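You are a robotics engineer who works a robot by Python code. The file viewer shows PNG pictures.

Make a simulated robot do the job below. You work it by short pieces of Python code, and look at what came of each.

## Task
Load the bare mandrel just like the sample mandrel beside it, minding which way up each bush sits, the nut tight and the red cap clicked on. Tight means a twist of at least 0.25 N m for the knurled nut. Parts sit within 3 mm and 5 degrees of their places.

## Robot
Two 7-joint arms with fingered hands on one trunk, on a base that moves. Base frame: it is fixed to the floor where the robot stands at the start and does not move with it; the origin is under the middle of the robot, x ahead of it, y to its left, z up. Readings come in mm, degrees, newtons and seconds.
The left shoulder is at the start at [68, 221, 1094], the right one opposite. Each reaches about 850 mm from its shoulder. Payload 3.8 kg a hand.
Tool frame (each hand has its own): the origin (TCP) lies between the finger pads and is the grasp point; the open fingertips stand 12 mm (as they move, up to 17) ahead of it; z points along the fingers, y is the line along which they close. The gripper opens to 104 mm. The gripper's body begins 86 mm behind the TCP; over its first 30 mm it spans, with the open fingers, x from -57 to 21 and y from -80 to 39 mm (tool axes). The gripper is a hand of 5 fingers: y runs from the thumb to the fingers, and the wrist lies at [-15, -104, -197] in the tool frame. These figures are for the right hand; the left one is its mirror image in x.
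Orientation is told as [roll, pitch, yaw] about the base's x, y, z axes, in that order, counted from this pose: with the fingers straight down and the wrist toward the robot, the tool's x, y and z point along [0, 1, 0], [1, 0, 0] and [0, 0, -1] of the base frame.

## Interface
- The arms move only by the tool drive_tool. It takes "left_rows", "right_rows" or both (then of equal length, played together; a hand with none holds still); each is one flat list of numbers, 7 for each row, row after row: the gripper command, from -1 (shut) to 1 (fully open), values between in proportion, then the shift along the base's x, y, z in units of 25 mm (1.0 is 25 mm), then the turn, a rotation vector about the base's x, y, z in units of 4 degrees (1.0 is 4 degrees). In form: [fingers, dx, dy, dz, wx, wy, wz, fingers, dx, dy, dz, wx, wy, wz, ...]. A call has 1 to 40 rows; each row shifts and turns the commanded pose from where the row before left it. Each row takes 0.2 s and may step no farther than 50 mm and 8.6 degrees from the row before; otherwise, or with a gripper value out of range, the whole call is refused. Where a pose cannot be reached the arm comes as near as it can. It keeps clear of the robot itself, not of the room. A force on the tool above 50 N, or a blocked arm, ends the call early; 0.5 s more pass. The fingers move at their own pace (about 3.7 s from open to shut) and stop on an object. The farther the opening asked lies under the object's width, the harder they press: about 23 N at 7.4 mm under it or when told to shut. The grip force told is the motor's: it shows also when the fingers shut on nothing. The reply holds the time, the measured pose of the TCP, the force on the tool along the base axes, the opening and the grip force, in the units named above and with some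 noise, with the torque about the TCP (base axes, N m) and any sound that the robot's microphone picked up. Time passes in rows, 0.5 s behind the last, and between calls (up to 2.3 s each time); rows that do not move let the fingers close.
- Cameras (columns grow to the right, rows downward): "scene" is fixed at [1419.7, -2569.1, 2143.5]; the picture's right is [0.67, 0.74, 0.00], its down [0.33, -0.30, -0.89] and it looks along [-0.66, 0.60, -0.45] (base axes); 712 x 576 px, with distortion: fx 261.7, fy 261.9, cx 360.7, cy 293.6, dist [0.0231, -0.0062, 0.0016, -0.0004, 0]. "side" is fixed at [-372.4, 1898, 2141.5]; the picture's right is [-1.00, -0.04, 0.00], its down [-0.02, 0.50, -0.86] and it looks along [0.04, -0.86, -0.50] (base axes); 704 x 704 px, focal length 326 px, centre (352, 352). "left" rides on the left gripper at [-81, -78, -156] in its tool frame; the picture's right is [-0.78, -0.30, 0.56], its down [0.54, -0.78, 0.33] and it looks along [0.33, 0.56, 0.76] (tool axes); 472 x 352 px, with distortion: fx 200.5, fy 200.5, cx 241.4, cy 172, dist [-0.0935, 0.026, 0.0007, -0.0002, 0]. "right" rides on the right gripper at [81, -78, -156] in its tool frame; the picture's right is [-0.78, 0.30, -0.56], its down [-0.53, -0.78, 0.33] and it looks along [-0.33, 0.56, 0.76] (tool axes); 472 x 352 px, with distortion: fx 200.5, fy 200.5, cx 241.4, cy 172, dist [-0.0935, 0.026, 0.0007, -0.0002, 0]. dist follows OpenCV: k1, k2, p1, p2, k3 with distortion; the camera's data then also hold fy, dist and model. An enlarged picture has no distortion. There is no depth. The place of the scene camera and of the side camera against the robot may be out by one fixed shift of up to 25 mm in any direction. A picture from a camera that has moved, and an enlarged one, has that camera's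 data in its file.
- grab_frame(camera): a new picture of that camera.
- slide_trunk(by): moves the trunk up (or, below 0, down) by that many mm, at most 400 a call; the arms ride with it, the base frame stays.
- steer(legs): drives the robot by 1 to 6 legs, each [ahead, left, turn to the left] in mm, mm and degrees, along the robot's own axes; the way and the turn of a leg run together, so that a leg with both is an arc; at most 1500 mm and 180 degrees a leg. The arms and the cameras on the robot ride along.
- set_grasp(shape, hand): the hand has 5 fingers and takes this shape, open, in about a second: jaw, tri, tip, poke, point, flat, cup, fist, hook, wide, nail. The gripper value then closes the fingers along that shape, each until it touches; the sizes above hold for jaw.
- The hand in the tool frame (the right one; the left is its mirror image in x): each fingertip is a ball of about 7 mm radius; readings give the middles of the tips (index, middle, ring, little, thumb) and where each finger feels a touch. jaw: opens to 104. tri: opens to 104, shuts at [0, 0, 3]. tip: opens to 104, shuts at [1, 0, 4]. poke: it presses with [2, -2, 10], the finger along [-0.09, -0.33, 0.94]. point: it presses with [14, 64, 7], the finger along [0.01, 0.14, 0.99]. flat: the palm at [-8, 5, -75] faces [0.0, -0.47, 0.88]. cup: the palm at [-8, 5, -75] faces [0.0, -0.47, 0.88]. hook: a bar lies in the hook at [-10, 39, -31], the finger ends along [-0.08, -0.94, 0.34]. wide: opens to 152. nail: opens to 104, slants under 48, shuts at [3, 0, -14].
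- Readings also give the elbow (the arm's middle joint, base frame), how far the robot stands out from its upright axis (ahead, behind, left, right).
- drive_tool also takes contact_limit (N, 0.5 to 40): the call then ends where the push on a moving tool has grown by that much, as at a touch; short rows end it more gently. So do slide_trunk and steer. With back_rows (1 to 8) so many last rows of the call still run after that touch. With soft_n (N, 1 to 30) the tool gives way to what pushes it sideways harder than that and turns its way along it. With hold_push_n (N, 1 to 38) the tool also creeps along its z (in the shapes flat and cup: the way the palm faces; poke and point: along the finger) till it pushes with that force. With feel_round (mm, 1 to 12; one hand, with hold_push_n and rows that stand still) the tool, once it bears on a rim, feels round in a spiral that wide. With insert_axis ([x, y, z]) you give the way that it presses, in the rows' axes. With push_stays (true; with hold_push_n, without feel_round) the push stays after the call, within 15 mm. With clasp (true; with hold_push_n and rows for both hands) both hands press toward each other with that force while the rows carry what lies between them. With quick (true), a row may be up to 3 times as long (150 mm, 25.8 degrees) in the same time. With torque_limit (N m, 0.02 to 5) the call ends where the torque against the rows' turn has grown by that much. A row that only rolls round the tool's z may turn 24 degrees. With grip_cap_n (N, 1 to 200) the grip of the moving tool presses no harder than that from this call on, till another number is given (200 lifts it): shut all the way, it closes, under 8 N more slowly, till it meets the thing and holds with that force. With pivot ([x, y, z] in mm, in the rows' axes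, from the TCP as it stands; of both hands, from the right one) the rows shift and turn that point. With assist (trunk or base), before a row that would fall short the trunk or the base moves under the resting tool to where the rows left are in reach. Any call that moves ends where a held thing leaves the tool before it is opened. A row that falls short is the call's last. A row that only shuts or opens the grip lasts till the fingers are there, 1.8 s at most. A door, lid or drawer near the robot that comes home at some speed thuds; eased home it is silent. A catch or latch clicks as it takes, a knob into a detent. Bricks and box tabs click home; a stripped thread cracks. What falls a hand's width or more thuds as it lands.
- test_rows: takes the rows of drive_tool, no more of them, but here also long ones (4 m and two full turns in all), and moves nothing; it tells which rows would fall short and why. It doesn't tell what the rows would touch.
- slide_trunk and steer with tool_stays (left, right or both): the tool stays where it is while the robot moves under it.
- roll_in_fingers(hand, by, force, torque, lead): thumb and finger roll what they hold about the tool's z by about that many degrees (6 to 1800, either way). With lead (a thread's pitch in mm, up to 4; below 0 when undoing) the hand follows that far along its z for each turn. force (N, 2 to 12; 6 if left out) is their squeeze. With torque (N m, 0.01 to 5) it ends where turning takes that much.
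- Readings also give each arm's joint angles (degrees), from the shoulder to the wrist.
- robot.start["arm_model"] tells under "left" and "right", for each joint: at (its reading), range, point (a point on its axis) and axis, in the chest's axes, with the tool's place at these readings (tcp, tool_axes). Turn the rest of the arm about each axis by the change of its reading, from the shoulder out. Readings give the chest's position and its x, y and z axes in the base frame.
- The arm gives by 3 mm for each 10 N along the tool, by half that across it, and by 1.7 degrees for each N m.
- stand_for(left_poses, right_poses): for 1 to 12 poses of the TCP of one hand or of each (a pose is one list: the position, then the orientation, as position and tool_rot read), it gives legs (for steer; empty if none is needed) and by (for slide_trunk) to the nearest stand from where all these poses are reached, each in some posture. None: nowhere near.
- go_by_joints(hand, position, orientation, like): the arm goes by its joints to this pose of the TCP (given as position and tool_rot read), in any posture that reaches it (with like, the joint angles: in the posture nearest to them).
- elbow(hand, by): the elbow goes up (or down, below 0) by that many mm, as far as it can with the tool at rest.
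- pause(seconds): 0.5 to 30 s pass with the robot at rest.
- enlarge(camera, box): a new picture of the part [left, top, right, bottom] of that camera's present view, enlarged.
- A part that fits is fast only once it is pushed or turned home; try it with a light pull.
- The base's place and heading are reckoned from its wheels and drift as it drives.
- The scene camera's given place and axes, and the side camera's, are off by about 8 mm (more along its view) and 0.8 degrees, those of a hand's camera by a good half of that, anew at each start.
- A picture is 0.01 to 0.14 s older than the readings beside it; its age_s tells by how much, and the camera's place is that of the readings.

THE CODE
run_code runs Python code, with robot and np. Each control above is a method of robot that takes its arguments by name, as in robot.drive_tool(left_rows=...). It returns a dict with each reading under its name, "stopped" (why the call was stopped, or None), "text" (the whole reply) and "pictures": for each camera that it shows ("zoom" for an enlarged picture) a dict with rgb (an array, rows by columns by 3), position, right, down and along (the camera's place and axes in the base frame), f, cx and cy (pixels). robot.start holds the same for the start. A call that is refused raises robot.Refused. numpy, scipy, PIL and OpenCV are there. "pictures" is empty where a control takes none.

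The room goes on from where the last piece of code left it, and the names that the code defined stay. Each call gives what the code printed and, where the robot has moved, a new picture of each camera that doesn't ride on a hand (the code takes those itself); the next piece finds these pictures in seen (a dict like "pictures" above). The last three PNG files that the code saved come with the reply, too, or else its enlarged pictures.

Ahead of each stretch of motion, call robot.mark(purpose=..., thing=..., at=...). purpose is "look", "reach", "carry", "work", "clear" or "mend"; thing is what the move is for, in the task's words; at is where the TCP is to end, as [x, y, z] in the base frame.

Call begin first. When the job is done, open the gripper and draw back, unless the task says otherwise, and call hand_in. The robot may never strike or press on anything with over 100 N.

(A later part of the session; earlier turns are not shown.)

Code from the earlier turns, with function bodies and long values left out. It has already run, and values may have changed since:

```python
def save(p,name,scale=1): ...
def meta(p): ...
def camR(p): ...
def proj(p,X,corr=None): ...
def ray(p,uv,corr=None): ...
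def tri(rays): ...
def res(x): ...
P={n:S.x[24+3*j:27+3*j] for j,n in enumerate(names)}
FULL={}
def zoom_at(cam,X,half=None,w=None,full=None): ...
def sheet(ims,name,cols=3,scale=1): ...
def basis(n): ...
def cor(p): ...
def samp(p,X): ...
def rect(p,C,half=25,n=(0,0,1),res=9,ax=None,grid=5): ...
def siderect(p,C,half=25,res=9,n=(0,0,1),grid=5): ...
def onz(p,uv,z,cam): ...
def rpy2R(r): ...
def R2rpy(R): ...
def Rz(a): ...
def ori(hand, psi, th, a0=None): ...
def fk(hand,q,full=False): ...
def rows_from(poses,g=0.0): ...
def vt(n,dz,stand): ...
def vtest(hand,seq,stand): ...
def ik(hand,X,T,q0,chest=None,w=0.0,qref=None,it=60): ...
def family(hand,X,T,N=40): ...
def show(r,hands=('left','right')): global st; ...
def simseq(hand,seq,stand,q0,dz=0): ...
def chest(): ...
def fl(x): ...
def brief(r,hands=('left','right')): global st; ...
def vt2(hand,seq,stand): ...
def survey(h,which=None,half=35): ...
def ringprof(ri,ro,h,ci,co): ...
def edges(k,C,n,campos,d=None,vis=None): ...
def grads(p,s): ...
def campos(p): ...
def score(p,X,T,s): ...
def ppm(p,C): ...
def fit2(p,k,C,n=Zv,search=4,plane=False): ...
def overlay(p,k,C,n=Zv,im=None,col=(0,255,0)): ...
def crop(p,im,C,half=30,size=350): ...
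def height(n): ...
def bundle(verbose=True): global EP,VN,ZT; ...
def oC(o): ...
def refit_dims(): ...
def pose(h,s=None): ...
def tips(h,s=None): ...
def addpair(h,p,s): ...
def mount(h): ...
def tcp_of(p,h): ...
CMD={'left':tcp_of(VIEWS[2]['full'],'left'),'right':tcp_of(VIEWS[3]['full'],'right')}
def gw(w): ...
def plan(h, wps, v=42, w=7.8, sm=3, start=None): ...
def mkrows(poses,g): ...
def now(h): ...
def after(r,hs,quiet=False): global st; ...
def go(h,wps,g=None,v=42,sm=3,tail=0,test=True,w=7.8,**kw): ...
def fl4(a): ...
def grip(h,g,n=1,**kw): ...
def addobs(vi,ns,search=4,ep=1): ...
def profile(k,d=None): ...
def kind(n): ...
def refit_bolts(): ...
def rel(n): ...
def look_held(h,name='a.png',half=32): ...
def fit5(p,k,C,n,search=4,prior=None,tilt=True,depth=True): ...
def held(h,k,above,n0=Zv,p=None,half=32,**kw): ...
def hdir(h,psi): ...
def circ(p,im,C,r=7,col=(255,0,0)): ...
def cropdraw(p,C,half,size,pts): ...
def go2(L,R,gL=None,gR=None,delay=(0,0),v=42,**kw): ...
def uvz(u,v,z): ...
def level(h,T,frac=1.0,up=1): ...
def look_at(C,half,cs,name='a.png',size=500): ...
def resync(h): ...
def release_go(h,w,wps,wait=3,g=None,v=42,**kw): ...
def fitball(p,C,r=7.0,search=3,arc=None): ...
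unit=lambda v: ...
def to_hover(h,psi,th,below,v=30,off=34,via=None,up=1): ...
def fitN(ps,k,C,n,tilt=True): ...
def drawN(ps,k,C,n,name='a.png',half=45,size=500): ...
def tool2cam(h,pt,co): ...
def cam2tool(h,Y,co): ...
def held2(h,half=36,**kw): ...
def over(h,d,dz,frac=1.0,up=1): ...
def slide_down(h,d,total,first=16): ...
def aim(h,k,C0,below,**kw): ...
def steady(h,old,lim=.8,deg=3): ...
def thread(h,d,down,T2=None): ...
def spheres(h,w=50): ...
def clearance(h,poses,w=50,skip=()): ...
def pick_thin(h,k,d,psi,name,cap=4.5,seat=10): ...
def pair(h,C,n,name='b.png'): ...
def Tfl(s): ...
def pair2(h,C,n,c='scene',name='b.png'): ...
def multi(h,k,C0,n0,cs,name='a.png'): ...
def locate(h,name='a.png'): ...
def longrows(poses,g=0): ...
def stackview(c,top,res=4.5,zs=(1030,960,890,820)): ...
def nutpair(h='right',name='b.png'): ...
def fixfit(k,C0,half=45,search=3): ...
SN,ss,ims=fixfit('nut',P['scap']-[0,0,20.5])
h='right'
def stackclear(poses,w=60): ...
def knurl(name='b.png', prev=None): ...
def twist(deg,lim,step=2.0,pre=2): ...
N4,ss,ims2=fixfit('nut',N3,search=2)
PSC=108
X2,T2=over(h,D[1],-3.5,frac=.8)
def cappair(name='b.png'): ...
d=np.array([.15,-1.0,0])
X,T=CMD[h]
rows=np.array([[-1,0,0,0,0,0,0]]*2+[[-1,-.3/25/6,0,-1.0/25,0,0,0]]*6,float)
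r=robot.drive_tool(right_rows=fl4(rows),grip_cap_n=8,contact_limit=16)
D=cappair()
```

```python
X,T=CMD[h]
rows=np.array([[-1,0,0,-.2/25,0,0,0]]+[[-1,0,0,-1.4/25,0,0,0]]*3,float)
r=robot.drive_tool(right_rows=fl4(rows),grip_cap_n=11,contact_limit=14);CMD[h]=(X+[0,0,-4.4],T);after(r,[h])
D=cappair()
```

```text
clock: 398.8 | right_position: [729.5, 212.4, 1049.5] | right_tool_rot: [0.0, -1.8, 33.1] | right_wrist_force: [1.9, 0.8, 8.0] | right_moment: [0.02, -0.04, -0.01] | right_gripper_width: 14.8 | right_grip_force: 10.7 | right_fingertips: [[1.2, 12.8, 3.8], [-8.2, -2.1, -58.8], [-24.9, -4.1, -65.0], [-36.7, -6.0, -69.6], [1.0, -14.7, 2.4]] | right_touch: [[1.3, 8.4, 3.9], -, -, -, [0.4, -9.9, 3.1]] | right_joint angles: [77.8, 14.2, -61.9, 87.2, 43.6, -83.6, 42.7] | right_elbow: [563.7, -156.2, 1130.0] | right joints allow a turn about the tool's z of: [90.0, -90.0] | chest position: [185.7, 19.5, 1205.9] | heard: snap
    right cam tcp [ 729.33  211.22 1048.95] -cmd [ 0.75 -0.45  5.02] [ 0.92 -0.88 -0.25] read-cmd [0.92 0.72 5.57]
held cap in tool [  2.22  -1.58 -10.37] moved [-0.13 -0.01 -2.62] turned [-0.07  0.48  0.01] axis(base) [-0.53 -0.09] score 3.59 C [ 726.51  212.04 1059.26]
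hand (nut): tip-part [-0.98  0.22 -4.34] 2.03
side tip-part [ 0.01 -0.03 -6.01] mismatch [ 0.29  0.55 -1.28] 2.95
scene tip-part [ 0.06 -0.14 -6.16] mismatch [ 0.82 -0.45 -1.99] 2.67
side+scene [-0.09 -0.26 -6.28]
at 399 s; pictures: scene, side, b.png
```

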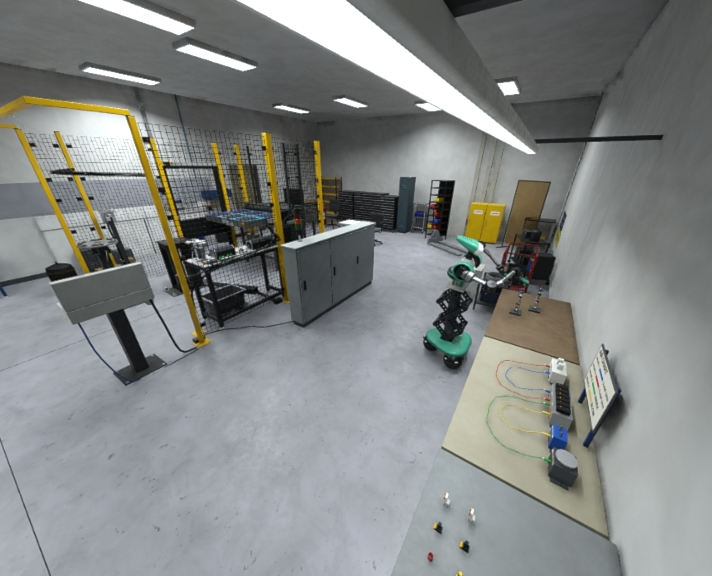

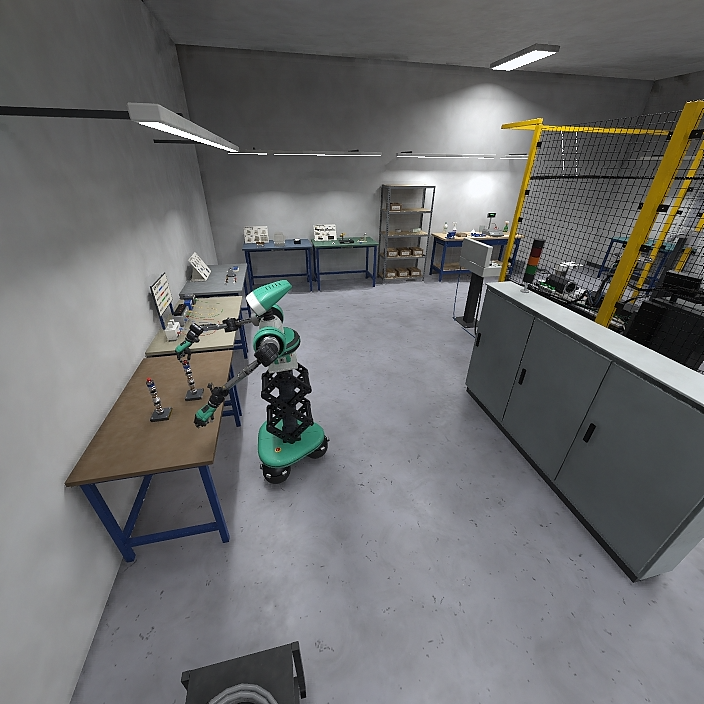

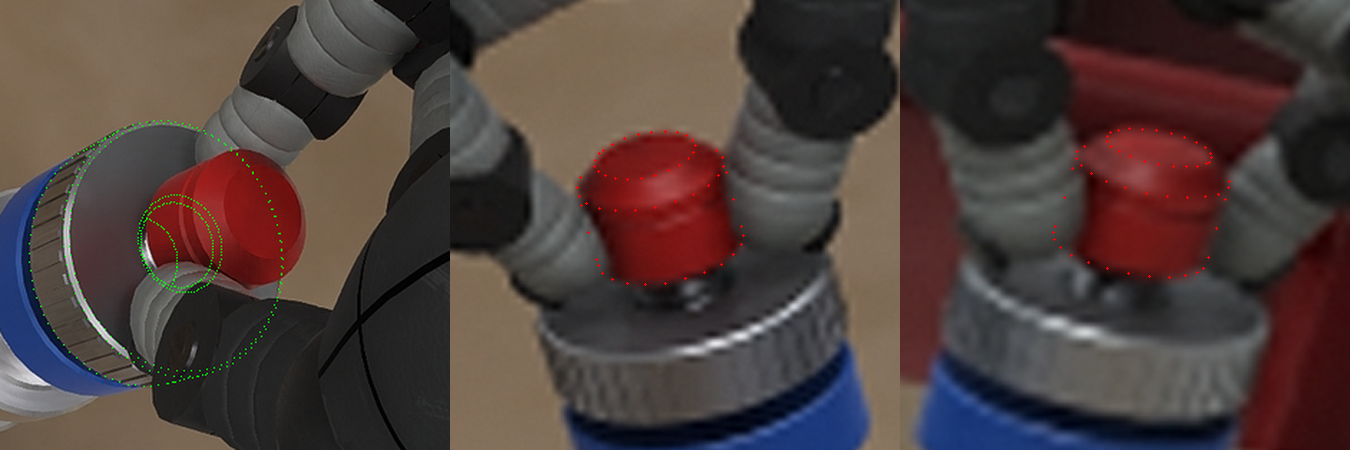

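```python
X,T=CMD[h]
robot.mark(purpose='work',thing='red cap',at=fl(pose(h)[0]+[0,0,2]))
rows=np.array([[-1,0,0,.7/25,0,0,0]]*8+[[-1,0,0,0,0,0,0]]*2,float)
r=robot.drive_tool(right_rows=fl4(rows),grip_cap_n=4);CMD[h]=(X+[0,0,5.6],T);after(r,[h])
D=cappair()
```

```text
clock: 400.9 | right_position: [729.5, 212.3, 1049.9] | right_tool_rot: [0.1, -1.6, 33.2] | right_wrist_force: [1.1, 1.2, 1.4] | right_mean force: [1.9, 1.19, 2.69] | right_moment: [0.01, -0.03, 0.01] | right_gripper_width: 15.3 | right_grip_force: 4.4 | right_fingertips: [[-0.4, 13.4, 4.2], [-7.4, -3.1, -56.2], [-24.9, -4.6, -62.7], [-35.9, -6.0, -69.0], [0.3, -16.3, 2.8]] | right_touch: [[1.1, 8.2, 3.3], -, -, -, [0.0, -9.3, 2.6]] | right_joint angles: [77.9, 14.2, -61.8, 87.3, 43.9, -84.0, 42.7] | right_elbow: [563.7, -156.2, 1130.0] | right joints allow a turn about the tool's z of: [90.0, -90.0] | chest position: [185.8, 19.8, 1206.2]
    right cam tcp [ 730.07  211.36 1050.83] -cmd [ 1.49 -0.31  1.3 ] [ 0.68 -0.56 -0.31] read-cmd [0.92 0.62 0.37]
held cap in tool [  2.32  -1.56 -10.12] moved [0.09 0.02 0.25] turned [-0.37  0.34  0.01] axis(base) [-0.34 -0.34] score 3.61 C [ 727.27  212.32 1060.9 ]
hand (nut): tip-part [-0.09  0.04 -5.98] 2.11
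side tip-part [-0.01  0.   -6.19] mismatch [-0.23  0.36  0.02] 3.0
scene tip-part [-0.28 -0.1  -6.22] mismatch [-0.51  0.1  -0.53] 2.72
side+scene [-0.3  -0.09 -6.31]
at 401 s; pictures: scene, side, b.png
```

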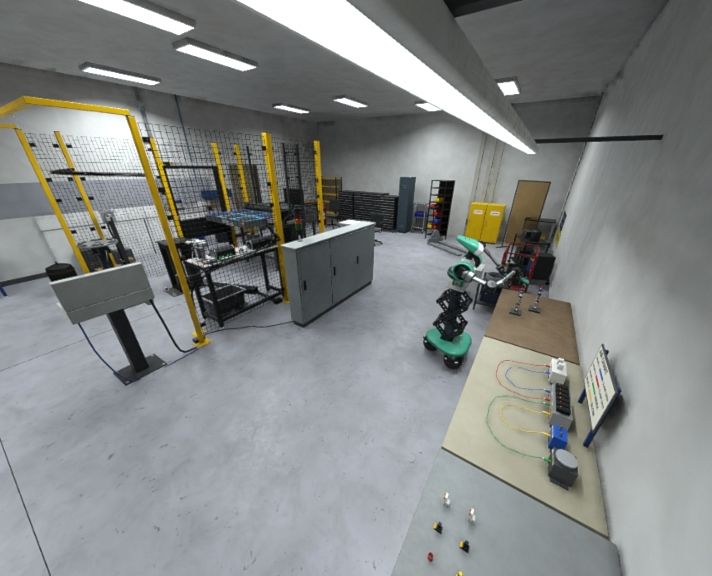

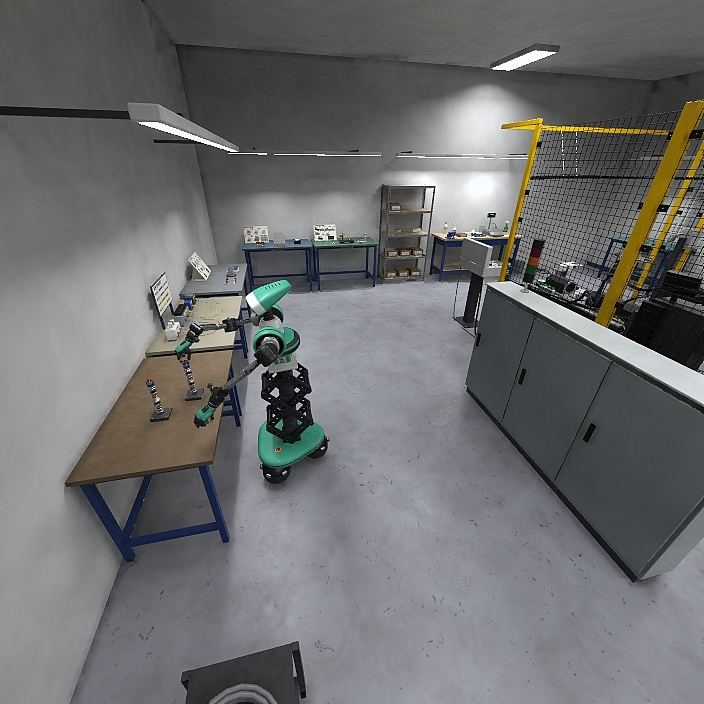

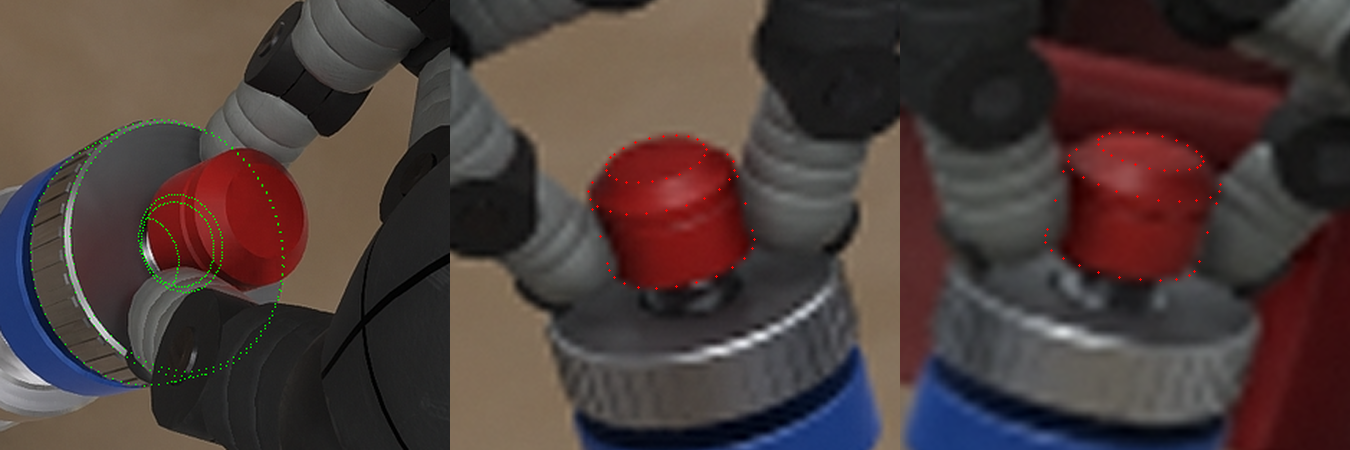

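```python
X,T=CMD[h]
rows=np.array([[-1,.1/25,.06/25,.7/25,0,0,0]]*5+[[-1,0,0,0,0,0,0]]*3,float)
r=robot.drive_tool(right_rows=fl4(rows));CMD[h]=(X+[.5,.3,3.5],T);after(r,[h])
D=cappair()
```

```text
clock: 402.6 | right_position: [730.5, 214.2, 1051.9] | right_tool_rot: [0.0, -1.4, 33.2] | right_wrist_force: [-0.2, 0.4, -0.4] | right_mean force: [-0.12, -0.51, -0.83] | right_moment: [0.02, -0.03, -0.03] | right_gripper_width: 14.6 | right_grip_force: 3.8 | right_fingertips: [[1.0, 12.6, 3.3], [-7.4, -3.1, -56.2], [-24.9, -4.6, -62.7], [-35.9, -6.0, -69.0], [0.8, -17.3, 2.9]] | right_touch: [[1.2, 8.2, 3.7], -, -, -, [0.4, -10.9, 2.6]] | right_joint angles: [78.1, 13.9, -61.7, 86.7, 44.0, -84.1, 42.5] | right_elbow: [563.2, -157.3, 1131.7] | right joints allow a turn about the tool's z of: [90.0, -90.0] | chest position: [185.8, 19.6, 1206.2]
    right cam tcp [ 731.11  212.17 1050.33] -cmd [ 2.03  0.2  -2.7 ] [ 0.62 -0.45 -0.16] read-cmd [ 1.42  2.22 -1.13]
held cap in tool [ 2.16 -2.51 -8.79] moved [-0.16 -0.95  1.33] turned [-0.31  0.08  0.  ] axis(base) [-0.43 -0.51] score 3.63 C [ 727.65  212.5  1059.06]
hand (nut): tip-part [-1.12  0.15 -4.14] 1.99
side tip-part [ 0.24 -0.19 -6.23] mismatch [ 0.4   0.94 -1.36] 3.13
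scene tip-part [-0.14 -0.27 -6.06] mismatch [ 0.7  -0.67 -2.08] 2.74
side+scene [-0.27 -0.07 -6.27]
at 403 s; pictures: scene, side, b.png
```

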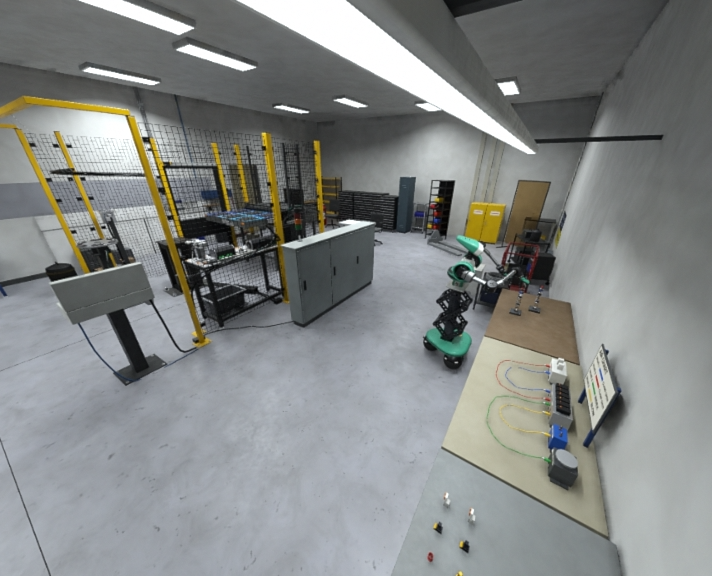

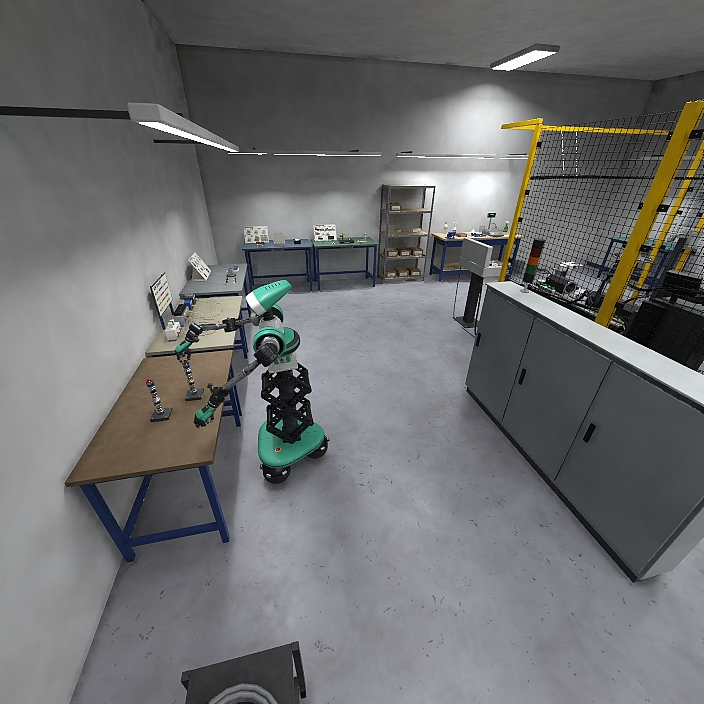

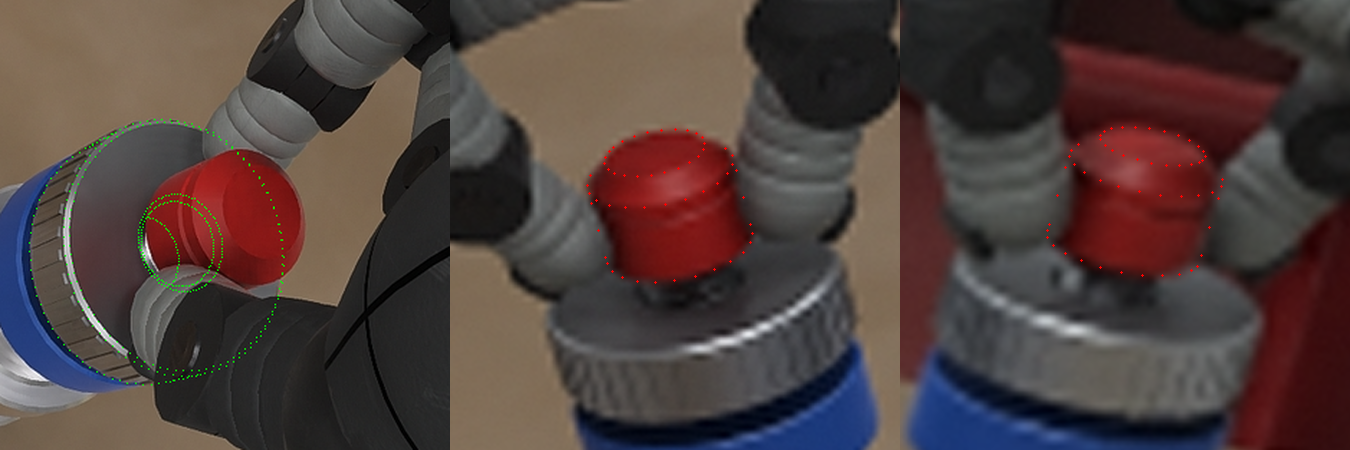

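```python
resync(h);X,T=CMD[h];hd=hdir(h,PSC)
Xr=np.array([660,-130,1000.]);Tr=ori(h,88,8)
wps=[(X+[0,0,26],None,12),(X-60*hd+[0,0,34],None),(Xr,Tr)]
robot.mark(purpose='clear',thing='red cap',at=fl(Xr))
r=release_go(h,40,wps,wait=4,g=gw(70))
CP,ss,_=fixfit('cap',P['top']+[0,0,6]);SC,ss2,_=fixfit('cap',P['scap']);print('cap',CP,CP-P['top'],'sample',SC,ss,ss2)
N5,ss,_=fixfit('nut',N4);print('nut',N5,N5-N4,'to sample',N5[2]-SN[2])
def stackview(c,top,res=4.5,zs=(1035,965,895,825)):
    ims=[]
    for z in zs:
        C=np.r_[top[:2],z];p=zoom_at(c,C,half=60,full=FULL[c]);ims.append(np.asarray(siderect(p,C,half=35,res=res,grid=0)))
    return np.concatenate(ims,0)
sheet([stackview(c,P[n],res=3.6) for c in ('side','scene') for n in ('scap','top')],'a.png',cols=4)
look_at([740,200,880],420,['side','scene'],name='b.png',size=700)
```

```text
clock: 408.1 | right_position: [663.0, -130.7, 1001.5] | right_tool_rot: [7.9, 0.1, 13.1] | right_wrist_force: [-0.1, -0.2, 0.9] | right_moment: [0.0, -0.02, 0.0] | right_gripper_width: 73.1 | right_grip_force: 0.1 | right_fingertips: [[0.8, 42.2, 4.5], [-9.8, -4.6, -47.2], [-25.2, -7.2, -55.2], [-37.4, -9.5, -61.5], [-0.5, -43.7, 3.0]] | right_joint angles: [43.5, 91.8, -40.7, 135.7, 64.7, -58.1, 56.3] | right_elbow: [375.4, -463.8, 1208.8] | right joints allow a turn about the tool's z of: [120.0, -210.0] | chest position: [185.6, 19.4, 1206.5]
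    right cam tcp [ 661.96 -131.04 1001.59] -cmd [ 1.96 -1.04  1.19] [-0.08  0.04 -0.15] read-cmd [ 3.  -0.7  1.1]
cap [ 727.15  212.85 1061.28] [0.2  0.13 6.36] sample [ 837.55  417.94 1060.97] [np.float64(3.36), np.float64(3.62)] [np.float64(3.16), np.float64(3.44)]
nut [ 727.18  212.98 1039.25] [-0.08  0.43  0.14] to sample -1.1995110435118477
at 408 s; pictures: scene, side, a.png, b.png
```

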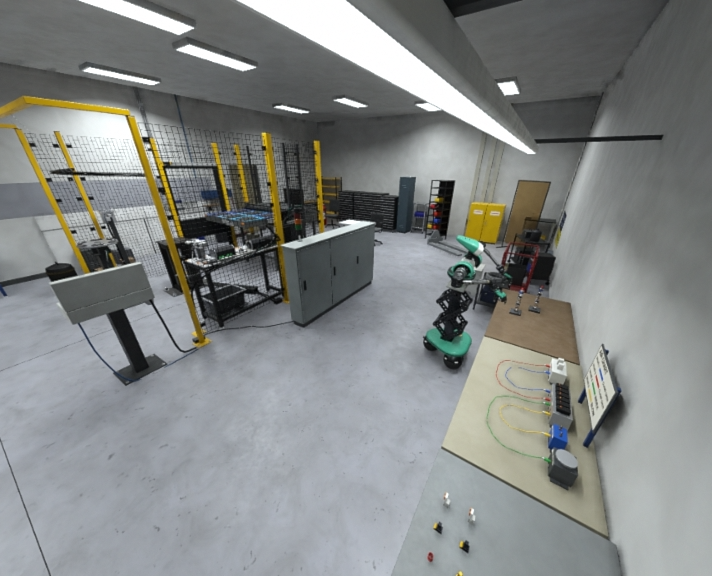

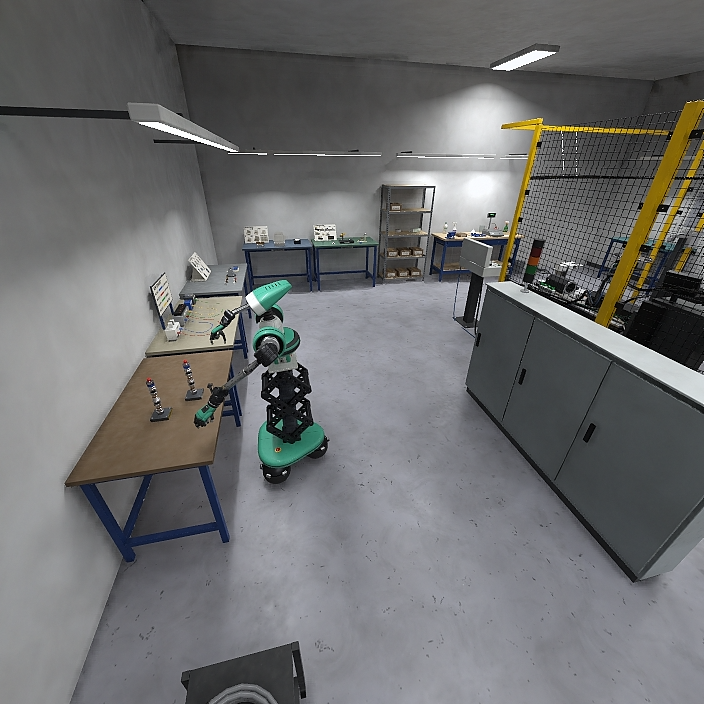

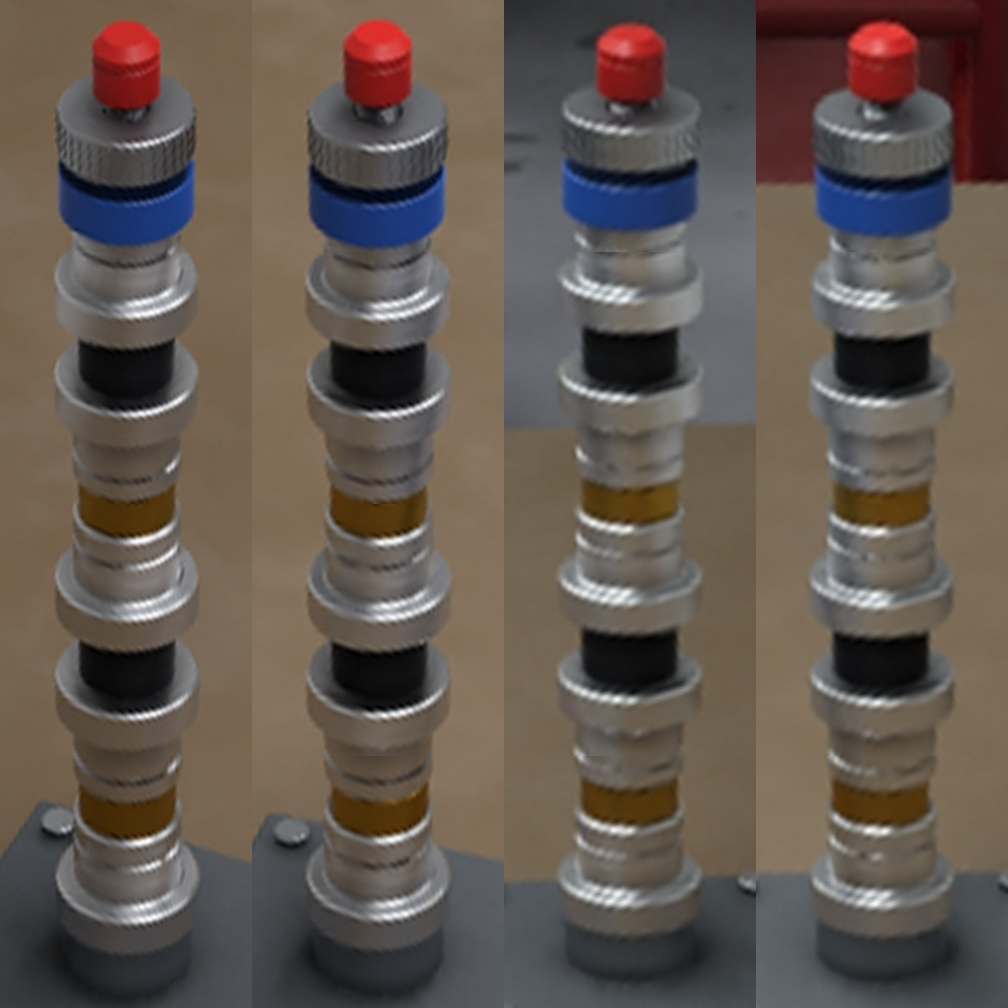

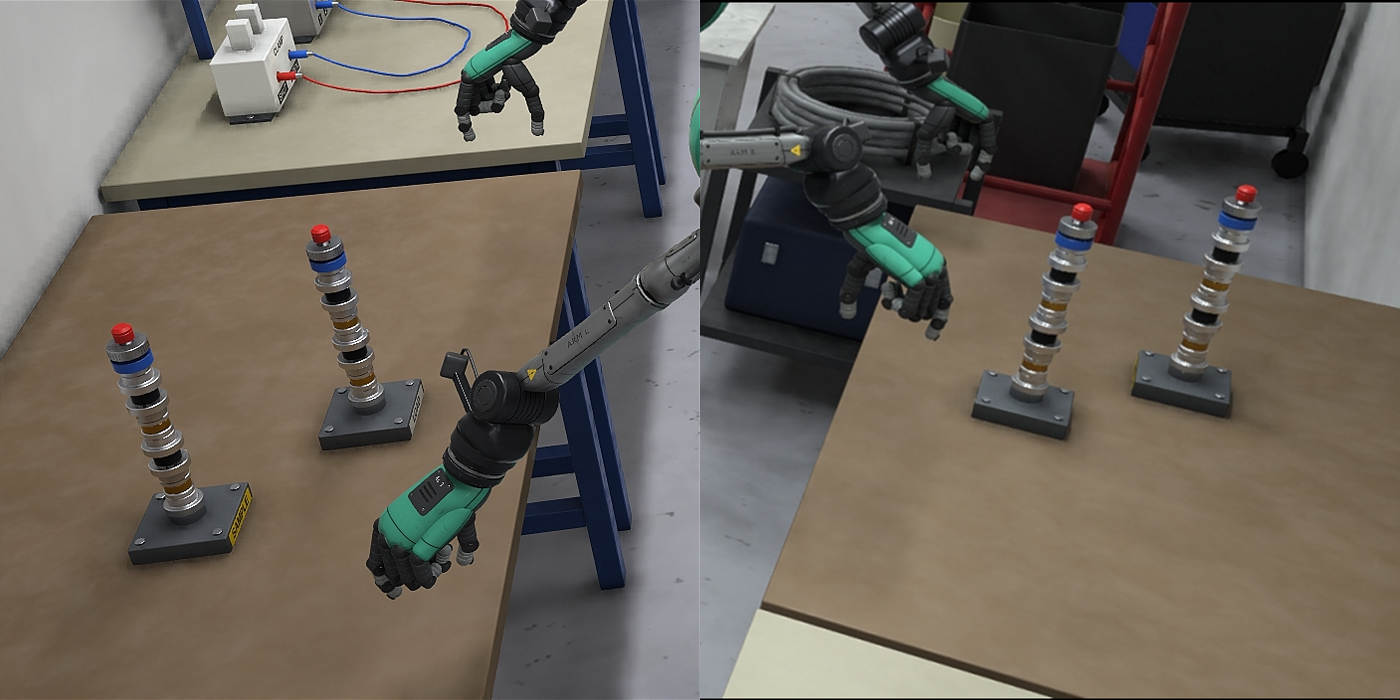

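Request:
hand_in()

```text
Handed in.
```

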